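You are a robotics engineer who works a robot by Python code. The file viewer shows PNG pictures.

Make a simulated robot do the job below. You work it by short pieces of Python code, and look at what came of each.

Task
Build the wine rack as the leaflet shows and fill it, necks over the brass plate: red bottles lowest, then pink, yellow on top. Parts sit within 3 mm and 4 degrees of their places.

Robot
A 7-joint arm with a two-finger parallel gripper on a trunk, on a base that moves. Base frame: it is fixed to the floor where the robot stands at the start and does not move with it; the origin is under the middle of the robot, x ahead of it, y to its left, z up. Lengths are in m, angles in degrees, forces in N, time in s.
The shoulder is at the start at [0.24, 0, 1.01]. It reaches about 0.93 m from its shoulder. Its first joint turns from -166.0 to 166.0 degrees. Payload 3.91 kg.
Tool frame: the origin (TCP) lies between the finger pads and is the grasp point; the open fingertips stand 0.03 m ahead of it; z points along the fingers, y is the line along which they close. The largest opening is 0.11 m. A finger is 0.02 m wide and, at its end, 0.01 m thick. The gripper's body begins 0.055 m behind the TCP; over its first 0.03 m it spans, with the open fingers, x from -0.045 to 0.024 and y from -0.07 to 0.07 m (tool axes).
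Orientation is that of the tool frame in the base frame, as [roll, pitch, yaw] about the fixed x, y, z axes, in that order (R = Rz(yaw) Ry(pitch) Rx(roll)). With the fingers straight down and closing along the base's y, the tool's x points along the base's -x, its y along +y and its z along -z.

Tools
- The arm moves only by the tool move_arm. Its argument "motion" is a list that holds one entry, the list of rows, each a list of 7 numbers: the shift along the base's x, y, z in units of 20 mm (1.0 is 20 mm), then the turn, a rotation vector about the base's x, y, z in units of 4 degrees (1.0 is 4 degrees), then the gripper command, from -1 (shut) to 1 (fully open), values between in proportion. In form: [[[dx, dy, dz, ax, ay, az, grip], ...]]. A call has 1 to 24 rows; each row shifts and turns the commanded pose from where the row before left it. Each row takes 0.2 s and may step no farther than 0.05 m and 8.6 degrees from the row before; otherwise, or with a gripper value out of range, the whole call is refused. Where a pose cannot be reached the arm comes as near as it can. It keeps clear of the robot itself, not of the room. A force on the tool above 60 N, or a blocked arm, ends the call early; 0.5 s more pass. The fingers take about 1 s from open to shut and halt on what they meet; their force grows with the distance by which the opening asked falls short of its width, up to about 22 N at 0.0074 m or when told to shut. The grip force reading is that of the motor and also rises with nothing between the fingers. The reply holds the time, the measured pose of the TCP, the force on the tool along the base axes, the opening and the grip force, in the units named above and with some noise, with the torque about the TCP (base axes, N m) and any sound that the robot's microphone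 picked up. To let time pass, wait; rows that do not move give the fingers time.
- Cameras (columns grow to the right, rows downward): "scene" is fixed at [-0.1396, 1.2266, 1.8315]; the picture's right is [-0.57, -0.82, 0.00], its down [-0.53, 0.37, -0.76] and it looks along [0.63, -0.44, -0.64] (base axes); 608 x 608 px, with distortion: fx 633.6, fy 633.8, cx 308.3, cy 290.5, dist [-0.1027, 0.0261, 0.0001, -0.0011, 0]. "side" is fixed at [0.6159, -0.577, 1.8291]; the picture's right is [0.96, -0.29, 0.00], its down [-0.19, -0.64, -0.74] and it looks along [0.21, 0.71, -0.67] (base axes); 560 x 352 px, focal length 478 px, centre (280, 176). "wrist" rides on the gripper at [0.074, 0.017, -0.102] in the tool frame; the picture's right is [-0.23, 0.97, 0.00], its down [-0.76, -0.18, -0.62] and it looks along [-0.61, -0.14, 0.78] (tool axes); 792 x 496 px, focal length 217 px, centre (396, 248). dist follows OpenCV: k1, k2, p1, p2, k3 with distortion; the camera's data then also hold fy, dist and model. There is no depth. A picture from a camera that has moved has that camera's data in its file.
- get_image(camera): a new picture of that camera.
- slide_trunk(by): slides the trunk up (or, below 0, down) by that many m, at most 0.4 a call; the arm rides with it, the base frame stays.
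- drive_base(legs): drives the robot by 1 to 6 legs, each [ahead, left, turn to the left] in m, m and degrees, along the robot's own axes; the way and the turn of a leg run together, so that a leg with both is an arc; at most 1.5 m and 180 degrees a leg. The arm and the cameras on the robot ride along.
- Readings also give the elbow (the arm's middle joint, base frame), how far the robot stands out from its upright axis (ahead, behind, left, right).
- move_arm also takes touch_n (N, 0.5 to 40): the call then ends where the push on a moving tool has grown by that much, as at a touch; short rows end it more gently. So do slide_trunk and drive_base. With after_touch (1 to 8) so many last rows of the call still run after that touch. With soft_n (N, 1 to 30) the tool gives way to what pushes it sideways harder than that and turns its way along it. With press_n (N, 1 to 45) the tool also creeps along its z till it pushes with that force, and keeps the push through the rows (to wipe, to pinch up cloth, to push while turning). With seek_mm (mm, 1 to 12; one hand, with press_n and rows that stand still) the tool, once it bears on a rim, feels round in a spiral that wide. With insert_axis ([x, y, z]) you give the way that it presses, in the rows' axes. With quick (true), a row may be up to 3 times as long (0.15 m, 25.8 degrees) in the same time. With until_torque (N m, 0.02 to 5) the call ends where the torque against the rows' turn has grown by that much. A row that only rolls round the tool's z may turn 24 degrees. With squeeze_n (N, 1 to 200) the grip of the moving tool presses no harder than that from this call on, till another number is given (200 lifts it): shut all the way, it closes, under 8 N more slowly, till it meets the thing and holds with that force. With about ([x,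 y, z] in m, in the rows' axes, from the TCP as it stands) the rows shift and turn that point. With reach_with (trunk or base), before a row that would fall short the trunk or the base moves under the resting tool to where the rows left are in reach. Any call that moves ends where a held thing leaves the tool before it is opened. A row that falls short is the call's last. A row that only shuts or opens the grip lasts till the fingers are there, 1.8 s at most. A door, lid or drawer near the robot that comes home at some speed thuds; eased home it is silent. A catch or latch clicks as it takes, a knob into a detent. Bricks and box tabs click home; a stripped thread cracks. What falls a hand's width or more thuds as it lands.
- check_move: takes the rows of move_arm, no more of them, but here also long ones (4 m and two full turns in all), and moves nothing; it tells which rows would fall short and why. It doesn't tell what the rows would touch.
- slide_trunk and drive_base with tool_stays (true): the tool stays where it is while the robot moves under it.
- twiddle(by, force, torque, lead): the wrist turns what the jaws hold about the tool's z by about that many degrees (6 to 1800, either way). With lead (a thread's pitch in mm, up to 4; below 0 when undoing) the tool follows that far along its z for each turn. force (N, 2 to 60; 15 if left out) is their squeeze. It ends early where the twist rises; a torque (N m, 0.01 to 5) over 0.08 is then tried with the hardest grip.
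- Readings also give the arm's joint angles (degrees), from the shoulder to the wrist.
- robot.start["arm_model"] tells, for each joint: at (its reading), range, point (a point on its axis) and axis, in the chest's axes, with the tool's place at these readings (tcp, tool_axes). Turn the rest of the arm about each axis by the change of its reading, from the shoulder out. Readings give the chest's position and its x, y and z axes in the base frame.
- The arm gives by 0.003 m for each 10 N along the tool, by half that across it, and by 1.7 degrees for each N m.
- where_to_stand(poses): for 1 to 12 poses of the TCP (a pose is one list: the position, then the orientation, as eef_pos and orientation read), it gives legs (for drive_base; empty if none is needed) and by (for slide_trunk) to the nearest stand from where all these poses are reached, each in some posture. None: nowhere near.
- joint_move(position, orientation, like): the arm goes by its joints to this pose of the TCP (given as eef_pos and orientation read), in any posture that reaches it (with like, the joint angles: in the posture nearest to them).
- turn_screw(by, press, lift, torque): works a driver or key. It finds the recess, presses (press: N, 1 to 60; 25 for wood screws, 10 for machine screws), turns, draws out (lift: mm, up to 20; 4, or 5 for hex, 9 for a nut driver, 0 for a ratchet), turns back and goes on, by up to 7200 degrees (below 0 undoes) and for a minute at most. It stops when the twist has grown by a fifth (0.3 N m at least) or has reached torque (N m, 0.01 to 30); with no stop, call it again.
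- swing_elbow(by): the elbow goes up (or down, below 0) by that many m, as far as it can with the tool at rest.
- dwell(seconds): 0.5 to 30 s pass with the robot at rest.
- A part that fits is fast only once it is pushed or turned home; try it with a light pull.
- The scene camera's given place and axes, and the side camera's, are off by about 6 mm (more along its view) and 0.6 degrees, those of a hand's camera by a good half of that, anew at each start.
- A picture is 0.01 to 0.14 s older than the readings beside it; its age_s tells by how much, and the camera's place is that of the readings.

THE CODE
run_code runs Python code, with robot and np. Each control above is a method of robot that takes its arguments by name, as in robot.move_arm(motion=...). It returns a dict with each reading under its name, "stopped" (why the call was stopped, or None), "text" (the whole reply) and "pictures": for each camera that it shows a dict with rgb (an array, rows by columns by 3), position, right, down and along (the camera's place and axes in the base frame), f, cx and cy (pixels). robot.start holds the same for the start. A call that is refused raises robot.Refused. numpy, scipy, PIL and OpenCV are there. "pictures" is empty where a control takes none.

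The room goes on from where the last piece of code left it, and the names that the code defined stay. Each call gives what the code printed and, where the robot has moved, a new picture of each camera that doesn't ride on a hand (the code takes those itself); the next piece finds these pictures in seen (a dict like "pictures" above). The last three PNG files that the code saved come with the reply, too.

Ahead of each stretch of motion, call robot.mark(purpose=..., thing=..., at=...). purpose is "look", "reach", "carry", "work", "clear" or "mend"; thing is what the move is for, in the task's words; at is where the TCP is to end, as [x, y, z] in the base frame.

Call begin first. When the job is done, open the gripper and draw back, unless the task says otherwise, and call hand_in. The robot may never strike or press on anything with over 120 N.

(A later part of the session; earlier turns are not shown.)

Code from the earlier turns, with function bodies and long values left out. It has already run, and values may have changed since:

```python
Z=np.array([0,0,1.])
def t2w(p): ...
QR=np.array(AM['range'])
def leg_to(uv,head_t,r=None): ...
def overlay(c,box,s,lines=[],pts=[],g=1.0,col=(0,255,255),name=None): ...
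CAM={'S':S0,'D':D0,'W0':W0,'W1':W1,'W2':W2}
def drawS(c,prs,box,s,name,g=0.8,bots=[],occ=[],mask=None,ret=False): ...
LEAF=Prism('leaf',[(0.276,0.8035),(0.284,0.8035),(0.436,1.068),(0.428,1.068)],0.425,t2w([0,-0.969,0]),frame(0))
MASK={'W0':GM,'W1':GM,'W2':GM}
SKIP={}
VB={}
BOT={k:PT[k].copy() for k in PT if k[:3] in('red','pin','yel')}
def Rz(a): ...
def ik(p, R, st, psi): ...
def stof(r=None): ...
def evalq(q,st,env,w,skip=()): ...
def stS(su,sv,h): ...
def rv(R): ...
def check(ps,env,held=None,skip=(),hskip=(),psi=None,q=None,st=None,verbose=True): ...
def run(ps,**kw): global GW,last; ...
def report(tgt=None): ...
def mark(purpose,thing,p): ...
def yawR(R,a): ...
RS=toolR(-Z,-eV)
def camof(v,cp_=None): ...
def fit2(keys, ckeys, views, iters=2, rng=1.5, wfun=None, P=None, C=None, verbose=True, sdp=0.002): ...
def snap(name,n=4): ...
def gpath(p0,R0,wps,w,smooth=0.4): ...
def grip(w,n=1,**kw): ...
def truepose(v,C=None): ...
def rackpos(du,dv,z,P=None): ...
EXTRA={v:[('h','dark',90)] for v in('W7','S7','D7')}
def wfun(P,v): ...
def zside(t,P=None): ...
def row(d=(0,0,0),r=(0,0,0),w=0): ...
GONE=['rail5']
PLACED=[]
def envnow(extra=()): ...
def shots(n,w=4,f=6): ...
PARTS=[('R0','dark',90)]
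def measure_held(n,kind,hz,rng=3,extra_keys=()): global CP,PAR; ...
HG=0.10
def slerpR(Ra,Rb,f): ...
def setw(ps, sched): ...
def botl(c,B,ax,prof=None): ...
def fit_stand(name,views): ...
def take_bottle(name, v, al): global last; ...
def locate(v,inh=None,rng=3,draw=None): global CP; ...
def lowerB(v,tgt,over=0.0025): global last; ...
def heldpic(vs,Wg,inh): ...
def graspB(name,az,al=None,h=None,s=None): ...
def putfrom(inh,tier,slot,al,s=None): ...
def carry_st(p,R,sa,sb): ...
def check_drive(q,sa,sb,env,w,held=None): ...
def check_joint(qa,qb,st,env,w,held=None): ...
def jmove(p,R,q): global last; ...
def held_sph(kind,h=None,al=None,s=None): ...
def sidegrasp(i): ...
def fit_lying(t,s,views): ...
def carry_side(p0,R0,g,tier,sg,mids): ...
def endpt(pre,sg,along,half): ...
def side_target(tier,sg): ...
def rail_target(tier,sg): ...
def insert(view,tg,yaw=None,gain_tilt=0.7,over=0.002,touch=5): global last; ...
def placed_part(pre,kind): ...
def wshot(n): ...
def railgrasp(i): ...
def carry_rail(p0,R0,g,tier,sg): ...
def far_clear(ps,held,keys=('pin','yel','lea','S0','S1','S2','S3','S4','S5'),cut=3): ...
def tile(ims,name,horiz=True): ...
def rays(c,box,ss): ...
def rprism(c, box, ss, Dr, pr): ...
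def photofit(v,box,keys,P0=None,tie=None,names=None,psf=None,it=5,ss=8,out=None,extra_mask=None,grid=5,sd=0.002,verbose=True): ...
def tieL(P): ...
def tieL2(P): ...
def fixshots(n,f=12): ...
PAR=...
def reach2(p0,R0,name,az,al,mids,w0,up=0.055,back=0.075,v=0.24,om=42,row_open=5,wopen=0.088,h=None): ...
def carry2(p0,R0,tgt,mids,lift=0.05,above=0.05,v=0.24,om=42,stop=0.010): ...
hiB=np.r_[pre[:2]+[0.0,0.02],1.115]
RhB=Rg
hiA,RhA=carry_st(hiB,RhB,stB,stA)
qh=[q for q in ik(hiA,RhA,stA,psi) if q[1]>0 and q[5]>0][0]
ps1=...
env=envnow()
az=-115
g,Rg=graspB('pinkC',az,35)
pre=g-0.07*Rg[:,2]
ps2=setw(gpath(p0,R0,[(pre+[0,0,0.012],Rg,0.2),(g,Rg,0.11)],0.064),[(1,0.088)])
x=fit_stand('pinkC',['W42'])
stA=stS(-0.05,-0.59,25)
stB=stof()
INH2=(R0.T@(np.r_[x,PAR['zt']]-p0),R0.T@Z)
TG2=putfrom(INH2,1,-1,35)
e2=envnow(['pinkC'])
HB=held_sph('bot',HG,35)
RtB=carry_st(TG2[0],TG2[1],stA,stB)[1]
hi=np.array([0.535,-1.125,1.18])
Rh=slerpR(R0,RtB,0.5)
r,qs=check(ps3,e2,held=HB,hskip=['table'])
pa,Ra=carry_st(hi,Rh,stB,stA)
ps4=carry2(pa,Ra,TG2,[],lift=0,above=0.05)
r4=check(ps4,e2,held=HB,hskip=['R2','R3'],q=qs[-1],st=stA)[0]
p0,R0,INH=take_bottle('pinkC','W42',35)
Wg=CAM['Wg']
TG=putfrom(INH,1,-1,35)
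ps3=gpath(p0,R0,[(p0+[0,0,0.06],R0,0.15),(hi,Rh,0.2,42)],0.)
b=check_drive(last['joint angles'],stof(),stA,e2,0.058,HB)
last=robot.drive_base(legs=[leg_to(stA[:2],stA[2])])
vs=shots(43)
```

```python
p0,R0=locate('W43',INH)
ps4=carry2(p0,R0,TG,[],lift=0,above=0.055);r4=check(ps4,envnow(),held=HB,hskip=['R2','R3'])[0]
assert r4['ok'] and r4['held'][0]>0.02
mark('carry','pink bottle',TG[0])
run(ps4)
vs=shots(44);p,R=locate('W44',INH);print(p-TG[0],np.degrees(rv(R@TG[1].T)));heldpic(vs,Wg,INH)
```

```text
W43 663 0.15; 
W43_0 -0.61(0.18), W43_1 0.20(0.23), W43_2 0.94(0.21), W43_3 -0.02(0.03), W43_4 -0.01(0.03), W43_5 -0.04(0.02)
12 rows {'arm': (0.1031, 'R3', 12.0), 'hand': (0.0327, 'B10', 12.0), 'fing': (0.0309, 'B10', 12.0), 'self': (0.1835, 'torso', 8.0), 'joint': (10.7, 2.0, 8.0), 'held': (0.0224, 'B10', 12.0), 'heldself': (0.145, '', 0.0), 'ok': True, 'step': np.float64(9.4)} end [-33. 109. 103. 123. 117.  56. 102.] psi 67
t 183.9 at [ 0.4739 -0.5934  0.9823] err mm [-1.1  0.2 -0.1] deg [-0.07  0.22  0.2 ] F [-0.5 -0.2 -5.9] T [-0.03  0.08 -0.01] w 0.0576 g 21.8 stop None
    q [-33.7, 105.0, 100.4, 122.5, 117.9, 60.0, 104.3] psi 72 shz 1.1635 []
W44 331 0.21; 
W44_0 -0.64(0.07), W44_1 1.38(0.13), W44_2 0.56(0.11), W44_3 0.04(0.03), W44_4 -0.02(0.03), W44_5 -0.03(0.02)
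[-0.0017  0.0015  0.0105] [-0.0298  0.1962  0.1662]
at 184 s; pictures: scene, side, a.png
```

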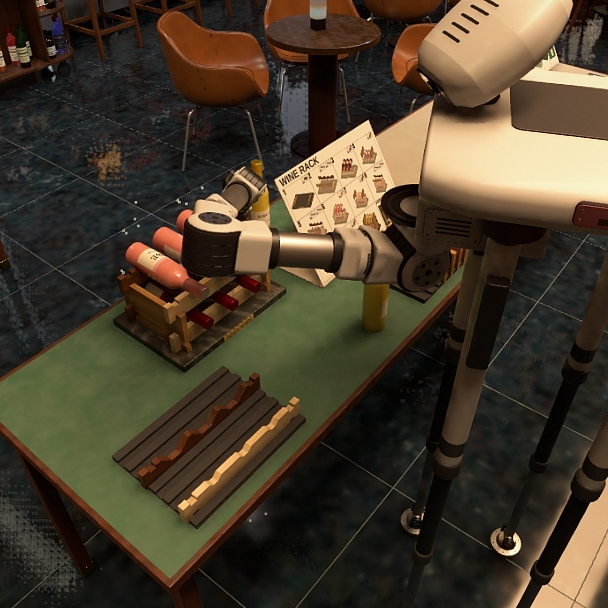

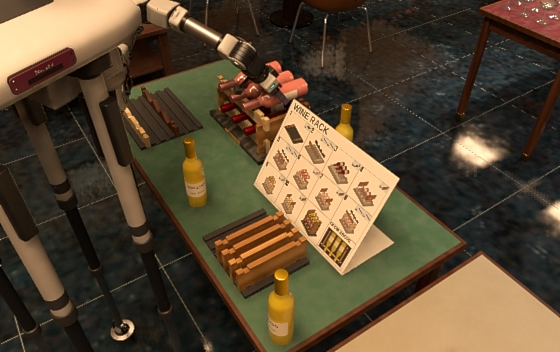

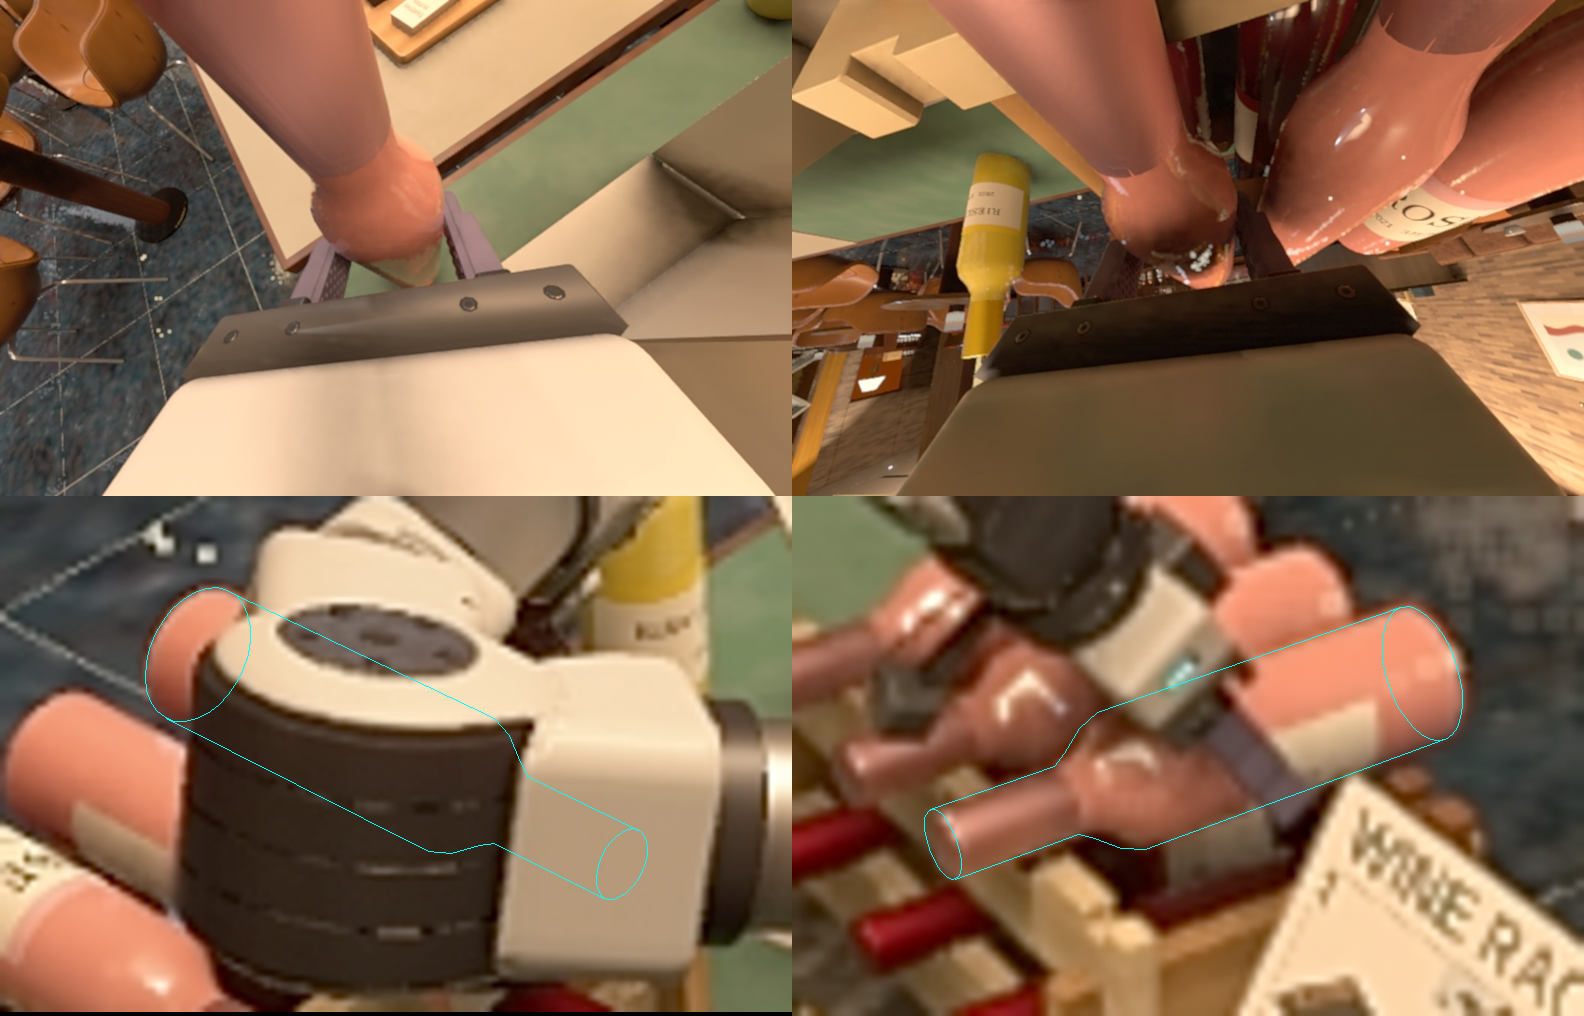

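```python
mark('carry','pink bottle',TG[0])
lowerB('W44',TG)
vs=shots(45);p,R=locate('W45',INH);print(p-TG[0],np.degrees(rv(R@TG[1].T)))
heldpic(vs,Wg,INH);PLACED.append((1,-1));env=envnow();stn=stof();print(QR)
RS0=RS.copy();RS1=Rz(np.pi)@RS
for Rx in(RS0,RS1):
    for nm,pp in(('tray2',sidegrasp(2)[0]),('tray3',sidegrasp(3)[0]),('left',rackpos(0,.135,zside(1)+.083)),('right',rackpos(0,-.135,zside(1)+.083)),('left2',rackpos(0,.135,zside(2)+.083)),('right2',rackpos(0,-.135,zside(2)+.083))):
        print(nm,[q.round().astype(int).tolist() for psi in(75,90) for q in ik(pp,Rx,stn,psi) if q[1]>0 and q[5]>0])
```

```text
shift [  1.7192  -1.5417 -10.4527] turn [ 0.0298 -0.1962 -0.1662]
t 185.0 at [ 0.4758 -0.5943  0.9719] err mm [ 0.8 -0.6 -0.5] deg [-0.21 -0.11 -0.02] F [ 0.1  0.3 -0.2] T [-0.03  0.3   0.14] w 0.0576 g 22.0 stop None
    q [-33.3, 103.9, 101.7, 122.2, 120.0, 59.4, 103.7] psi 72 shz 1.1637 []
W45 339 0.18; 
W45_0 -0.48(0.06), W45_1 1.24(0.11), W45_2 0.86(0.08), W45_3 0.03(0.03), W45_4 -0.01(0.03), W45_5 -0.03(0.02)
[0.0003 0.0006 0.0004] [-0.1812 -0.1263 -0.0484]
[[-164.  164.]
 [ -66.  124.]
 [-147.  147.]
 [   2.  147.]
 [-164.  164.]
 [-115.  115.]
 [-172.  172.]]
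tray2 [[31, 98, 106, 118, 90, 72, -123], [29, 85, 98, 118, 98, 85, -122]]
tray3 [[36, 97, 106, 111, 89, 73, -121], [34, 85, 97, 111, 97, 85, -120]]
left [[-42, 105, 96, 89, 75, 84, -21], [-42, 95, 85, 89, 85, 95, -22]]
right [[-18, 106, 94, 98, 75, 84, -54], [-18, 95, 85, 98, 85, 95, -56]]
left2 [[-41, 111, 90, 85, 69, 92, -18], [-41, 101, 79, 85, 79, 101, -21]]
right2 [[-18, 112, 88, 94, 68, 91, -51], [-17, 101, 78, 94, 78, 101, -55]]
tray2 [[31, 98, 106, 118, 90, 72, 57], [29, 85, 98, 118, 98, 85, 58]]
tray3 [[36, 97, 106, 111, 89, 73, 59], [34, 85, 97, 111, 97, 85, 60]]
left [[-42, 105, 96, 89, 75, 84, 159], [-42, 95, 85, 89, 85, 95, 158]]
right [[-18, 106, 94, 98, 75, 84, 126], [-18, 95, 85, 98, 85, 95, 124]]
left2 [[-41, 111, 90, 85, 69, 92, 162], [-41, 101, 79, 85, 79, 101, 159]]
right2 [[-18, 112, 88, 94, 68, 91, 129], [-17, 101, 78, 94, 78, 101, 125]]
at 185 s; pictures: scene, side, a.png
```

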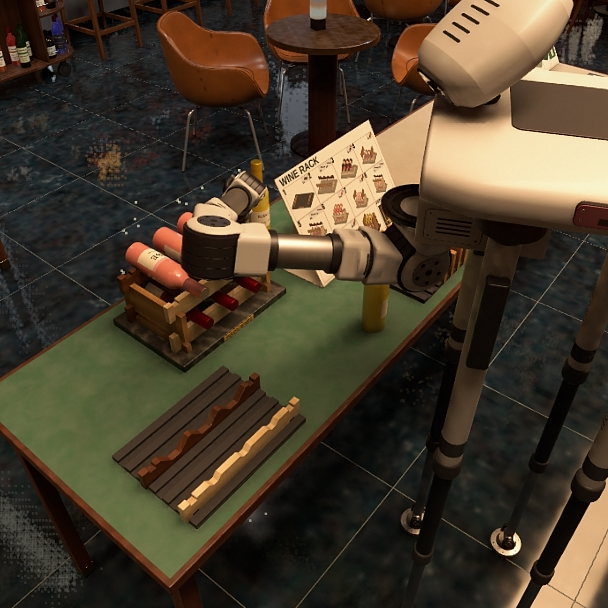

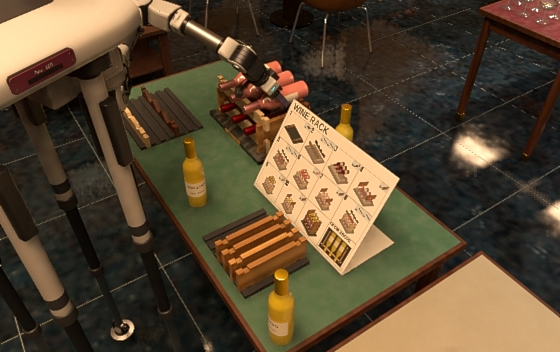

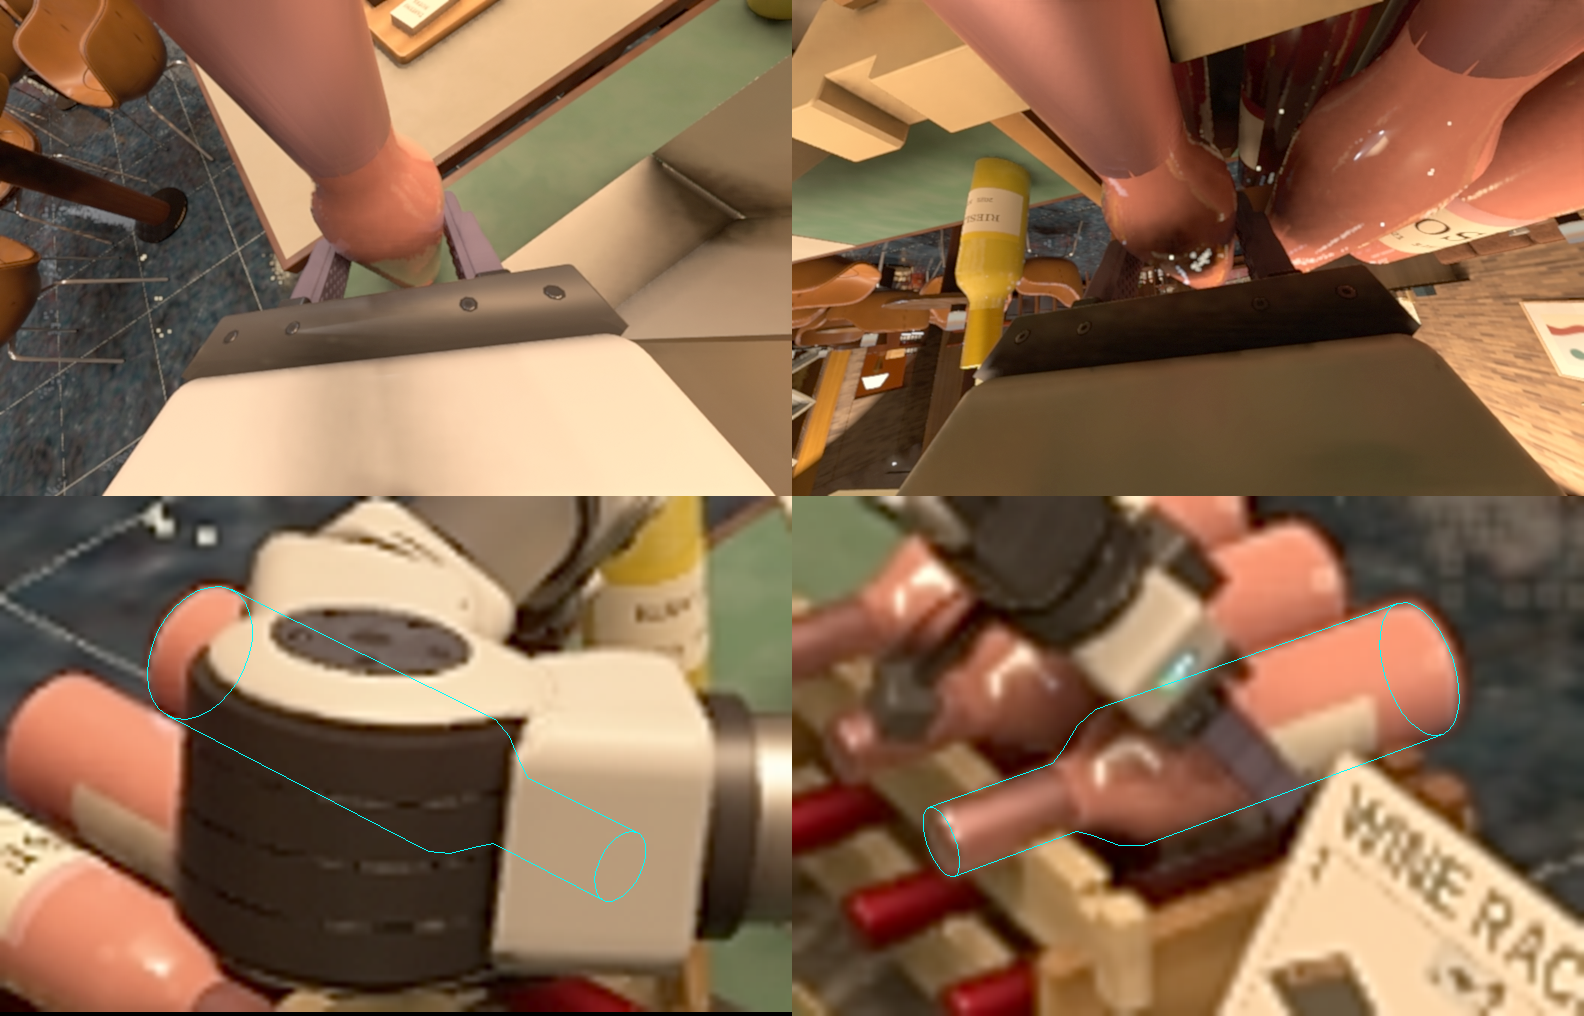

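```python
RS=RS1.copy();p0,R0=truepose('W45')
g,Rg=sidegrasp(2);print(g)
wps=[(p0+[0,0,0.055]-0.015*R0[:,2],R0,0.15),(np.array([0.33,-0.65,1.075]),slerpR(R0,Rg,0.5),0.23),(np.array([0.22,-0.81,1.05]),Rg,0.23),(g+[0.008,0.012,0.085],Rg,0.22),(g+[0,0,0.045],Rg,0.14),(g,Rg,0.09)]
psA=setw(gpath(p0,R0,wps,0.064),[(6,0.023)]);r,qs=check(psA,env,skip=['side2','B1-1'])
e={k:v for k,v in env.items() if k in('leaf','yelA','yelB','leafback')};print(check(psA,e,verbose=False)[0])
mids=[[0.185,-0.90,1.05],[0.26,-0.74,1.115],[0.37,-0.53,1.135]]
psB,hz,seat=carry_side(g,Rg,g,1,1,mids);HSD=held_sph('side',hz);r=check(psB,envnow(['side2']),held=HSD,hskip=['trayS'],q=qs[-1]);print(seat)
e={k:v for k,v in env.items() if k in('leaf','yelA','yelB','B10','B11','B1-1','side3')};print(check(psB,e,held=HSD,q=qs[-1],verbose=False)[0])
```

```text
[ 0.145  -0.9699  0.8876]
21 rows {'arm': (0.0967, 'R3', 0.0), 'hand': (0.0155, 'B1-1', 0.0), 'fing': (0.0049, 'B10', 0.5), 'self': (0.1556, 'legs', 13.5), 'joint': (8.6, 2.0, 8.5), 'ok': True, 'step': np.float64(7.9)} end [ 33. 102. 109. 118.  87.  67.  57.] psi 69
{'arm': (0.1339, 'yelA', 21.0), 'hand': (0.0963, 'leaf', 4.5), 'fing': (0.0852, 'leaf', 5.5), 'self': (0.1556, 'legs', 13.5), 'joint': (np.float64(8.6), 2, 8.5), 'ok': True, 'step': np.float64(7.9)}
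24 rows {'arm': (0.1339, 'yelA', 0.0), 'hand': (0.06, 'side3', 0.0), 'fing': (0.0099, 'side3', 0.0), 'self': (0.1559, 'torso', 8.5), 'joint': (9.6, 2.0, 6.5), 'held': (0.004, 'table', 0.0), 'heldself': (0.153, '', 18.5), 'ok': True, 'step': np.float64(8.2)} end [-42.  97.  85.  89.  83.  96. 158.] psi 89
[ 0.4632 -0.3789  1.0245]
{'arm': (0.1339, 'yelA', 0.0), 'hand': (0.06, 'side3', 0.0), 'fing': (0.0099, 'side3', 0.0), 'self': (0.1559, 'torso', 8.5), 'joint': (np.float64(9.6), 2, 6.5), 'held': (0.0186, 'B11', 24.0), 'heldself': (np.float64(0.153), '', 18.5), 'ok': True, 'step': np.float64(8.2)}
at 185 s; pictures: none, as the robot has not moved
```

```python
mark('clear','pink bottle',p0)
last=robot.move_arm(motion=[grip(0.064)]);report()
mark('reach','side board',g)
run(psA)
p0,R0=wshot(46);print(p0,g,np.degrees(rv(R0@Rg.T)))
drawS(camof('W46'),wfun(PAR,'W46'),(0,0,792,400),2,'a.png',g=0.7,bots=VB['W46'],occ=[LEAF],mask=MASK['W46'])
vs=fixshots(46)
for s in(-1,0,1): fit_lying(1,s,vs)
P_,C_=fit2(['R2u','R2v','R2yaw','R3u','R3v','R3yaw','S0u','S0v','S1u','S1v'],{},vs,iters=4,rng=2,wfun=wfun,sdp=0.002)
print({k:round(PAR[k],4) for k in ['R2u','R2v','R2yaw','R2z','R3u','R3v','R3yaw','R3z']})
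```

```text
t 186.8 at [ 0.4749 -0.5932  0.9716] F [ 0.2  0.6 -0.6] T [-0.03 -0.03  0.02] w 0.0643 g 0.1 stop None
    q [-33.4, 103.9, 101.8, 122.2, 119.9, 59.3, 103.8] psi 72 shz 1.1636 []
t 191.4 at [ 0.1451 -0.9706  0.8841] err mm [ 0.1 -0.7 -3.5] deg [-0.09 -0.29 -0.17] F [-0.1  0.  -1.4] T [ 0.01 -0.02 -0.02] w 0.0232 g 0.2 stop None
    q [31.7, 97.4, 105.8, 117.1, 90.9, 72.7, 57.3] psi 75 shz 1.161 []
W46 1456 0.29; 
W46_0 0.06(0.05), W46_1 -0.50(0.04), W46_2 0.41(0.05), W46_3 -0.02(0.02), W46_4 -0.03(0.02), W46_5 0.05(0.01)
[ 0.1453 -0.9711  0.8846] [ 0.145  -0.9699  0.8876] [-0.1121 -0.3175 -0.1149]
lying 1 -1 du, foot dv dz, top dv dz (mm) [ 0.   0.6 -1.2 -0.1  0.2] sd [0.6 0.3 0.3 0.3 0.3] [('S46', 91), ('D46', 30)]
lying 1 0 du, foot dv dz, top dv dz (mm) [-1.   0.2 -0.7 -0.   0. ] sd [0.3 0.3 0.4 0.2 0.3] [('S46', 89), ('D46', 8)]
lying 1 1 du, foot dv dz, top dv dz (mm) [ 0.5  0.  -0.1  0.1 -0.1] sd [0.4 0.2 0.3 0.2 0.3] [('S46', 87), ('D46', 13)]
S46 1679 0.17; D46 671 0.08; 
R2u 0.5419(0.70), R2v -0.5140(0.66), R2yaw -0.0149(0.24), R3u 0.3867(0.22), R3v -0.5137(0.34), R3yaw 0.1239(0.11), S0u 0.4641(0.53), S0v -0.3785(0.24), S1u 0.4637(0.86), S1v -0.6487(0.55)
{'R2u': np.float64(0.542), 'R2v': np.float64(-0.5137), 'R2yaw': np.float64(-0.097), 'R2z': 0.9136, 'R3u': np.float64(0.3867), 'R3v': np.float64(-0.5135), 'R3yaw': np.float64(0.1053), 'R3z': np.float64(0.9137)}
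at 191 s; pictures: scene, side, a.png
```

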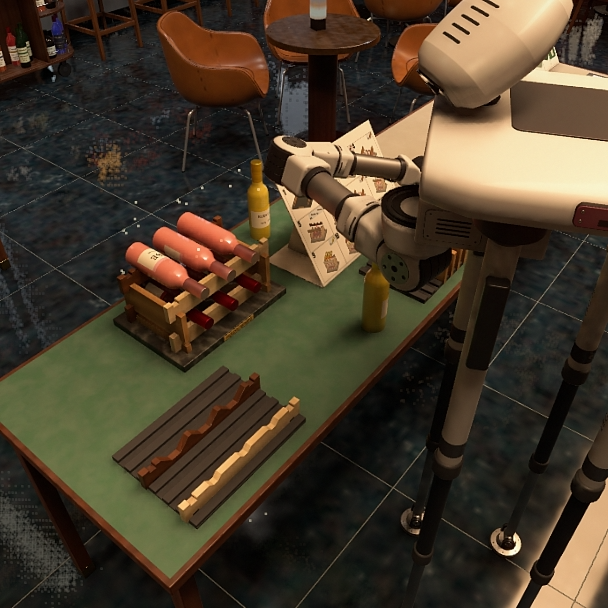

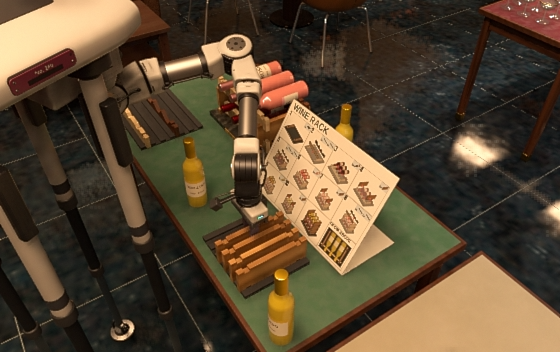

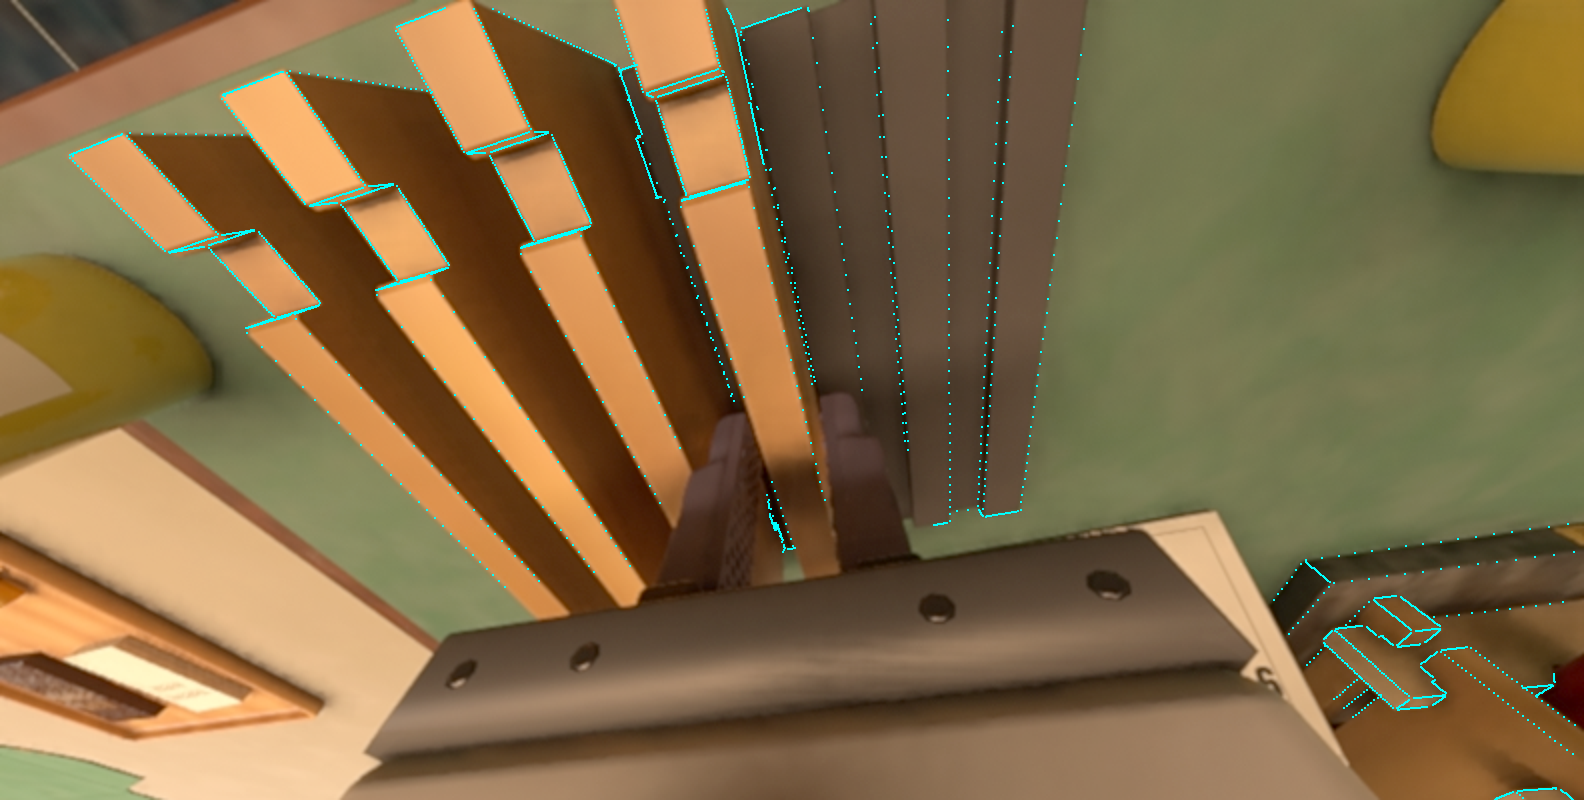

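```python
PAR.update(R2u=0.542,R2v=-0.5138,R2yaw=-0.05,R3v=-0.5136,R3yaw=0.11)
mids=[[0.185,-0.90,1.05],[0.26,-0.74,1.11],[0.37,-0.53,1.13]]
psB,hz,seat=carry_side(p0,R0,g,1,1,mids);HSD=held_sph('side',hz);GONE.append('side2')
r=check(psB,envnow(),held=HSD,hskip=['trayS','table'])[0];print(seat,hz)
assert r['ok'] and len(psB)<=25 and r['held'][0]>0.002
mark('reach','side board',p0)
last=robot.move_arm(motion=[grip(0)]);report()
mark('carry','side board',seat)
run(psB)
vs=measure_held(47,'side',hz)
tg,yaw=side_target(1,1)
drawS(camof('S47'),wfun(PAR,'S47'),(100,190,300,370),5,'a.png',g=0.7,bots=VB['S47'],occ=[LEAF],mask=MASK['S47'])
drawS(camof('W47'),wfun(PAR,'W47'),(100,0,720,340),2.4,'b.png',g=0.7,bots=VB['W47'],occ=[LEAF],mask=MASK['W47'])
```

```text
24 rows {'arm': (0.1109, 'leaf', 0.0), 'hand': (0.0573, 'side3', 0.0), 'fing': (0.0055, 'side3', 0.0), 'self': (0.1542, 'torso', 8.5), 'joint': (8.9, 6.0, 16.5), 'held': (0.0056, 'R3', 24.0), 'heldself': (0.143, '', 19.0), 'ok': True, 'step': np.float64(7.8)} end [-41.  92.  80.  89.  88. 100. 157.] psi 95
[ 0.4635 -0.3789  1.0215] 0.0798532121003146
t 192.1 at [ 0.1452 -0.9705  0.8841] F [-1.2  0.1 -0.5] T [-0.01 -0.07  0.  ] w 0.0138 g 21.9 stop None
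    q [31.7, 97.4, 105.8, 117.1, 90.9, 72.8, 57.3] psi 75 shz 1.161 []
t 197.2 at [ 0.4637 -0.3789  1.0392] err mm [ 0.1 -0.1 -0.3] deg [ 0.38  0.16 -0.17] F [-0.4 -0.2 -1.6] T [0.02 0.02 0.  ] w 0.0136 g 22.4 stop None
    q [-41.5, 96.0, 84.2, 89.1, 84.2, 96.2, 157.3] psi 90 shz 1.1627 []
W47 578 0.17; S47 1346 0.18; D47 957 0.09; 
hu 0.4634(0.30), hv -0.3785(0.19), hz 0.9584(0.43), hyaw 0.0793(0.09), huA 0.5649(0.09), hvA -0.1495(0.25)
W47_0 -0.01(0.13), W47_1 0.06(0.14), W47_2 -0.23(0.17), W47_3 -0.02(0.03), W47_4 0.01(0.04), W47_5 -0.05(0.02)
target [ 0.464  -0.3788] 0.007400991931351214 nominal [ 0.4632 -0.3789  0.9416]
at 197 s; pictures: scene, side, a.png, b.png
```

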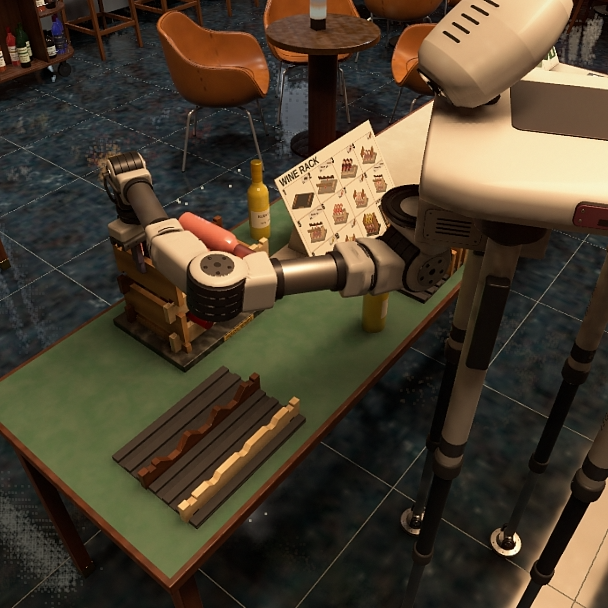

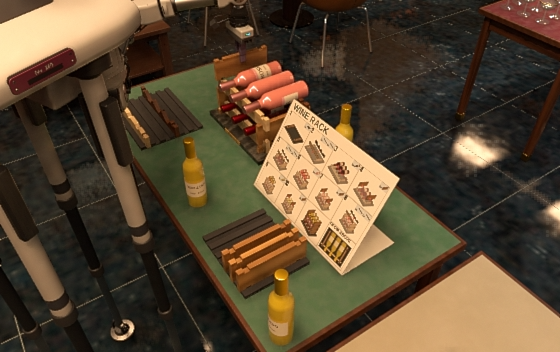

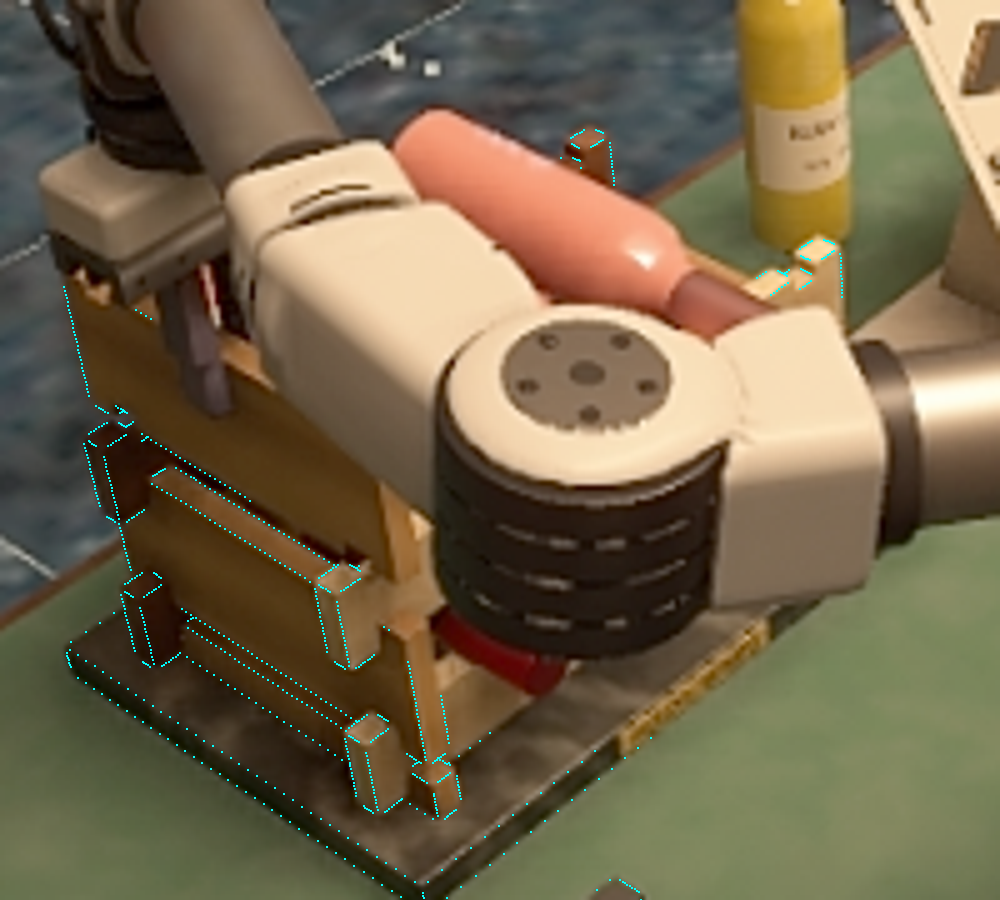

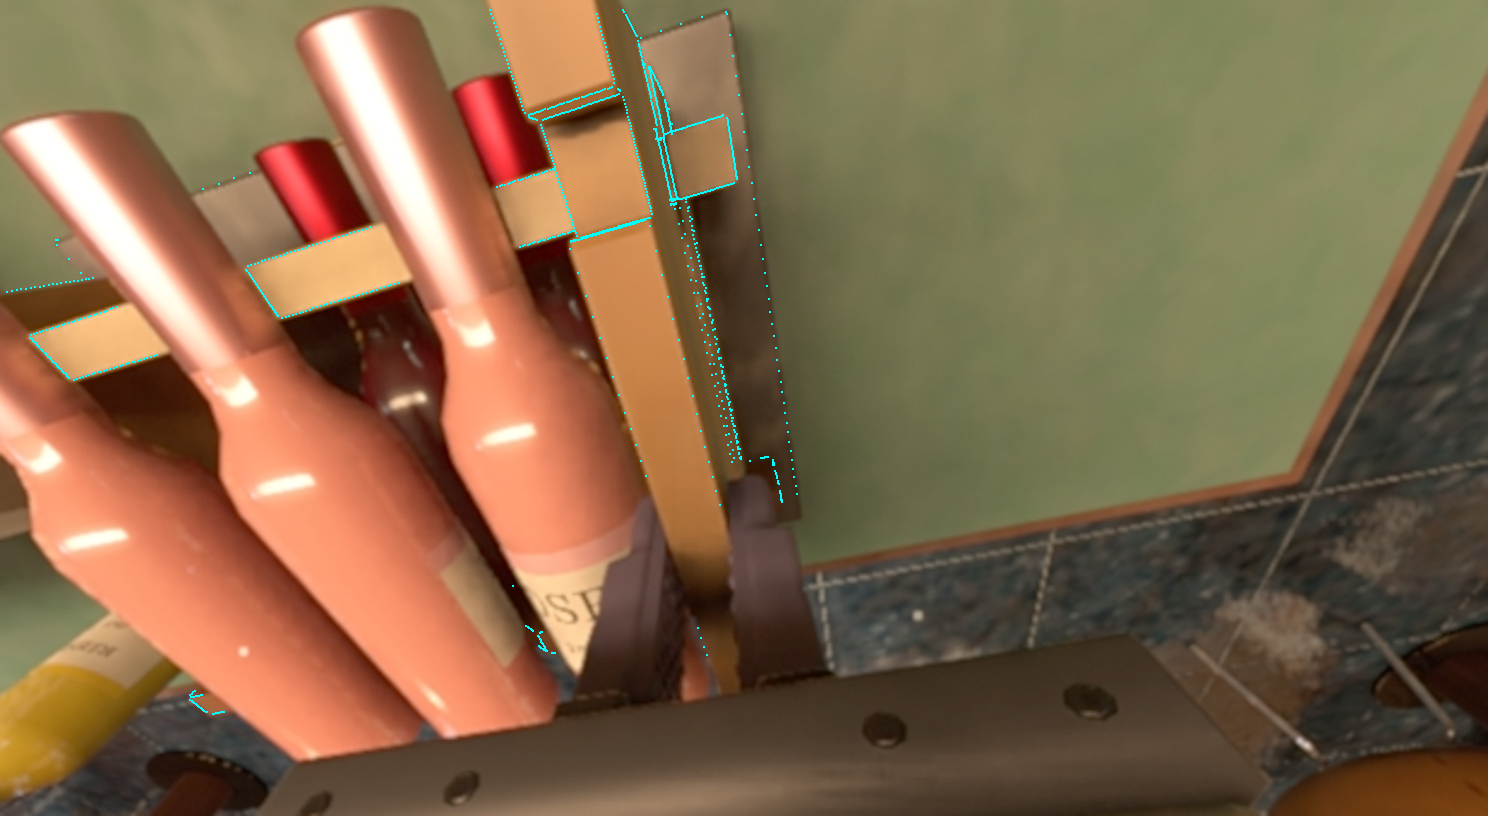

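```python
tg=np.array([0.4642,-0.3787,zside(1)])
mark('carry','side board',tg+[0,0,hz])
insert('W47',tg,-0.03)
vs=measure_held(48,'side',hz);print(zside(1))
```

```text
shift [  0.9525   0.3239 -16.8041] turn [-0.3954  0.1046 -0.1093]
t 198.7 at [ 0.4648 -0.3793  1.0206] err mm [ 0.3 -0.7 -1.5] deg [-0.34 -0.5   0.11] F [-0.8  0.4  2.1] T [-0.01 -0.18 -0.02] w 0.0136 g 21.6 stop None
    q [-41.9, 94.5, 85.2, 89.4, 85.3, 94.5, 157.4] psi 90 shz 1.1628 []
W48 547 0.20; S48 1314 0.18; D48 944 0.09; 
hu 0.4643(0.30), hv -0.3787(0.25), hz 0.9400(0.46), hyaw -0.0206(0.09), huA -0.0416(0.15), hvA -0.2580(0.25)
W48_0 -0.44(0.11), W48_1 1.14(0.11), W48_2 0.82(0.16), W48_3 0.01(0.03), W48_4 0.00(0.04), W48_5 0.02(0.02)
0.9416000000000002
at 199 s; pictures: scene, side
```

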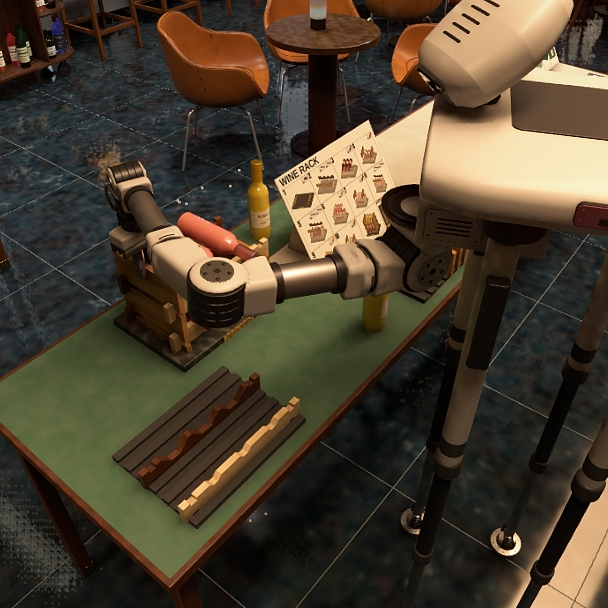

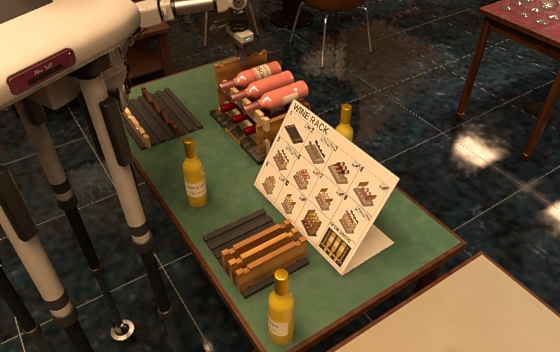

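```python
placed_part('S2','side');PAR['S2z']=zside(1);NS=3
p0,R0=truepose('W48');env=envnow()
g,Rg=sidegrasp(3);gq=g+[0,0.0008,0.002]
wps=[(p0+[0,0,0.05],R0,0.14),(np.array([0.36,-0.53,1.085]),Rg,0.235),(np.array([0.25,-0.74,1.08]),Rg,0.235),(np.array([0.185,-0.90,1.03]),Rg,0.235),(gq+[0.004,0.010,0.08],Rg,0.22),(gq+[0,0,0.045],Rg,0.14),(gq,Rg,0.09)]
psA=gpath(p0,R0,wps,0.023);r,qs=check(psA,env,skip=['side3','S2'])
e={k:v for k,v in env.items() if k in('leaf','yelA','yelB','leafback')};r2=check(psA,e,verbose=False)[0];print(r2)
assert r['ok'] and len(psA)<=25 and r2['hand'][0]>0.04 and r2['fing'][0]>0.04 and r['fing'][0]>0.003
mark('clear','side board',p0)
last=robot.move_arm(motion=[grip(0.023)]);report()
mark('reach','side board',g)
run(psA)
p0,R0=wshot(49);print(p0,g,np.degrees(rv(R0@Rg.T)))
drawS(camof('W49'),wfun(PAR,'W49'),(0,0,792,400),2,'a.png',g=0.7,bots=VB['W49'],occ=[LEAF],mask=MASK['W49'])
vs=fixshots(49)
P_,C_=fit2(['S2u','S2v','S2z','S2yaw','S2vA','R2u','R2v','R3u','R3v','R3yaw'],{},vs,iters=4,rng=2,wfun=wfun,sdp=0.002)
```

```text
24 rows {'arm': (0.1219, 'yelA', 24.0), 'hand': (0.058, 'S2', 0.0), 'fing': (0.0078, 'side4', 22.0), 'self': (0.1604, 'legs', 15.5), 'joint': (13.4, 2.0, 15.0), 'ok': True, 'step': np.float64(8.2)} end [ 37.  99. 107. 111.  88.  71.  59.] psi 73
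{'arm': (0.1219, 'yelA', 24.0), 'hand': (0.1175, 'yelA', 14.5), 'fing': (0.1119, 'yelA', 13.5), 'self': (0.1604, 'legs', 15.5), 'joint': (np.float64(13.4), 2, 15.0), 'ok': True, 'step': np.float64(8.2)}
t 199.6 at [ 0.4654 -0.379   1.019 ] F [ 0.5 -0.8  0.1] T [-0.03  0.01 -0.02] w 0.0226 g 0.1 stop None
    q [-41.5, 94.5, 85.5, 88.9, 85.1, 94.9, 157.5] psi 90 shz 1.1627 []
t 204.7 at [ 0.1459 -1.0062  0.8866] err mm [ 0.7 -1.1 -3. ] deg [-0.    0.71 -0.11] F [-0.1 -0.8 -1.1] T [-0.02  0.02  0.03] w 0.0226 g 0.1 stop None
    q [36.3, 96.5, 105.1, 110.6, 88.6, 73.3, 59.4] psi 76 shz 1.1631 []
W49 1245 0.32; 
W49_0 -1.23(0.06), W49_1 0.28(0.06), W49_2 1.42(0.06), W49_3 0.00(0.02), W49_4 -0.02(0.02), W49_5 0.05(0.01)
[ 0.1447 -1.0058  0.888 ] [ 0.1451 -1.0059  0.8876] [-0.0013  0.6941 -0.0663]
S49 1749 0.17; D49 618 0.08; 
S2u 0.4640(0.86), S2v -0.3791(0.55), S2z 0.9418(0.74), S2yaw 0.0139(0.19), S2vA -0.0339(0.22), R2u 0.5421(0.91), R2v -0.5138(0.87), R3u 0.3868(0.24), R3v -0.5137(0.38), R3yaw 0.1126(0.13)
at 205 s; pictures: scene, side, a.png
```

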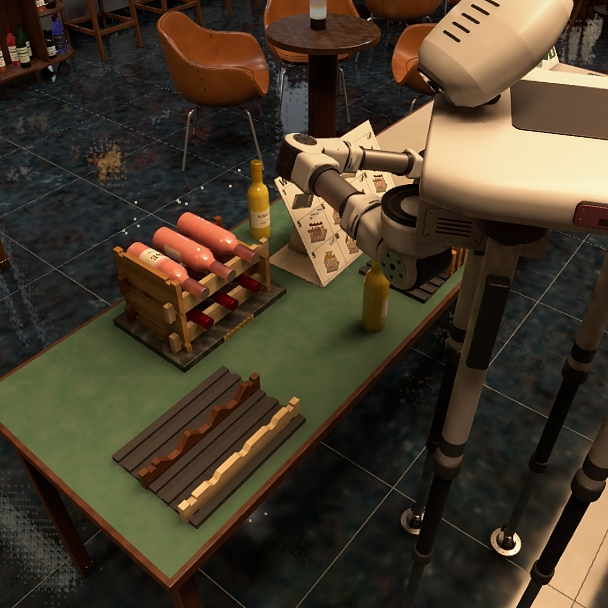

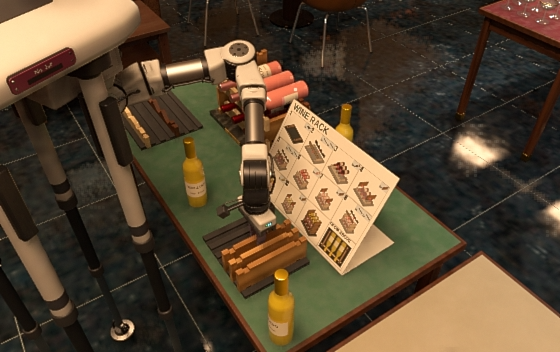

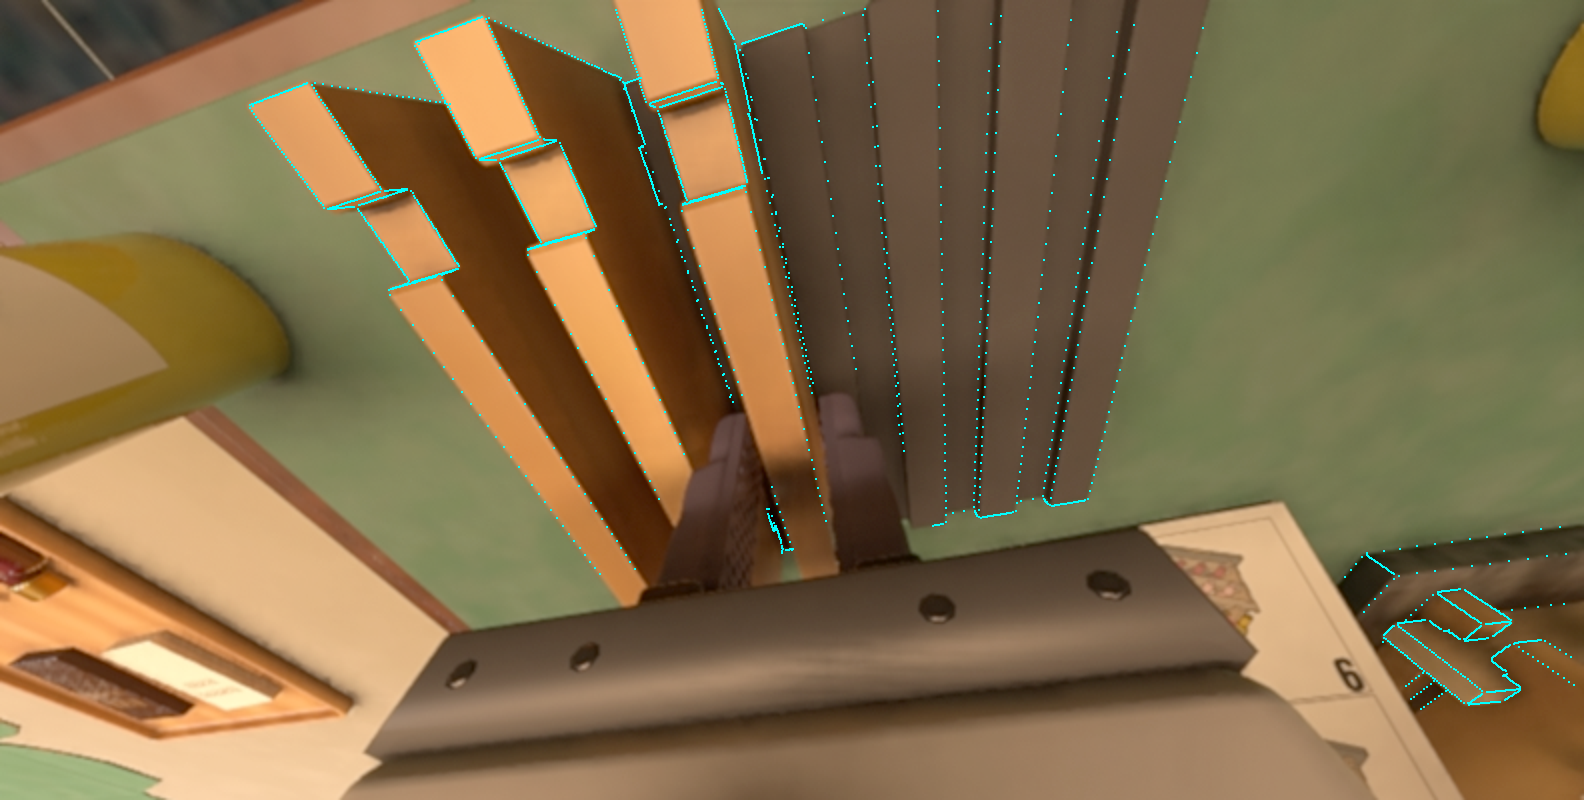

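```python
def carry_side(p0,R0,g,tier,sg,mids,v=0.235):
    hz=p0[2]-PAR['zm'];seat=rackpos(p0[0]-g[0]+0.0007,0.135*sg,zside(tier)+hz);Rk=yawR(R0,PAR['ryaw']-PAR['syaw']);pre=seat+[0,0,0.019]
    wps=[(p0+[0,0,0.075],R0,0.15)]+[(m,Rk,v) for m in mids]+[(pre+[-0.008,-0.004*sg,0.065],Rk,v),(pre+[0,0,0.025],Rk,0.14),(pre,Rk,0.07)]
    return gpath(p0,R0,wps,0.0),hz,seat
PAR.update(S2u=0.4642,S2v=-0.3789,S2yaw=0.0)
mids=[[0.18,-0.92,1.04],[0.25,-0.76,1.11],[0.345,-0.655,1.13]]
psB,hz,seat=carry_side(p0,R0,g,1,-1,mids);HSD=held_sph('side',hz);GONE.append('side3');env=envnow()
r=check(psB,env,held=HSD,hskip=['trayS','table'])[0];print(seat,hz)
e={k:v for k,v in env.items() if k in('leaf','yelA','yelB','yelC','leafback','B10','B1-1')};r2=check(psB[:-3],e,held=HSD,verbose=False)[0];print(r2)
assert r['ok'] and len(psB)<=25 and r['held'][0]>0.002 and r2['held'][0]>0.018 and r2['hand'][0]>0.03
mark('reach','side board',p0)
last=robot.move_arm(motion=[grip(0)]);report()
mark('carry','side board',seat)
run(psB)
vs=measure_held(50,'side',hz)
tg,yaw=side_target(1,-1)
drawS(camof('S50'),wfun(PAR,'S50'),(100,170,300,370),5,'a.png',g=0.7,bots=VB['S50'],occ=[LEAF],mask=MASK['S50'])
drawS(camof('W50'),wfun(PAR,'W50'),(100,0,792,340),2.2,'b.png',g=0.7,bots=VB['W50'],occ=[LEAF],mask=MASK['W50'])
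```

```text
20 rows {'arm': (0.1144, 'leaf', 0.0), 'hand': (0.061, 'side4', 0.0), 'fing': (0.0095, 'side4', 0.0), 'self': (0.156, 'torso', 9.0), 'joint': (13.9, 6.0, 14.0), 'held': (0.0057, 'R2', 20.0), 'heldself': (0.165, '', 14.5), 'ok': True, 'step': np.float64(8.2)} end [-17.  97.  84.  97.  82.  96. 125.] psi 89
[ 0.4641 -0.6489  1.0249] 0.08332407353101479
{'arm': (0.1144, 'leaf', 0.0), 'hand': (0.0858, 'leaf', 17.0), 'fing': (0.0645, 'B1-1', 17.0), 'self': (0.156, 'torso', 9.0), 'joint': (np.float64(13.9), 6, 14.0), 'held': (0.0293, 'B1-1', 17.0), 'heldself': (np.float64(0.165), '', 14.5), 'ok': True, 'step': np.float64(8.2)}
t 205.5 at [ 0.1459 -1.0063  0.8867] F [0.5 0.2 0.7] T [0.   0.   0.03] w 0.0139 g 21.9 stop None
    q [36.4, 96.5, 105.1, 110.6, 88.6, 73.3, 59.5] psi 76 shz 1.1631 []
t 209.9 at [ 0.4662 -0.6484  1.0437] err mm [ 2.1  0.4 -0.3] deg [-0.01 -0.12  0.  ] F [ 0.3  0.1 -1.1] T [-0.02  0.01 -0.01] w 0.0139 g 22.3 stop None
    q [-17.3, 98.7, 85.2, 96.9, 80.3, 94.0, 125.0] psi 87 shz 1.1629 []
W50 564 0.17; S50 1638 0.18; D50 1026 0.10; 
hu 0.4655(0.26), hv -0.6471(0.21), hz 0.9604(0.31), hyaw 0.2380(0.08), huA 0.2706(0.12), hvA -0.3437(0.21)
W50_0 -0.72(0.11), W50_1 1.18(0.13), W50_2 0.60(0.13), W50_3 -0.03(0.03), W50_4 0.05(0.03), W50_5 0.01(0.02)
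target [ 0.4642 -0.6487] 0.007098791773522822 nominal [ 0.4639 -0.6489  0.9416]
at 210 s; pictures: scene, side, a.png, b.png
```

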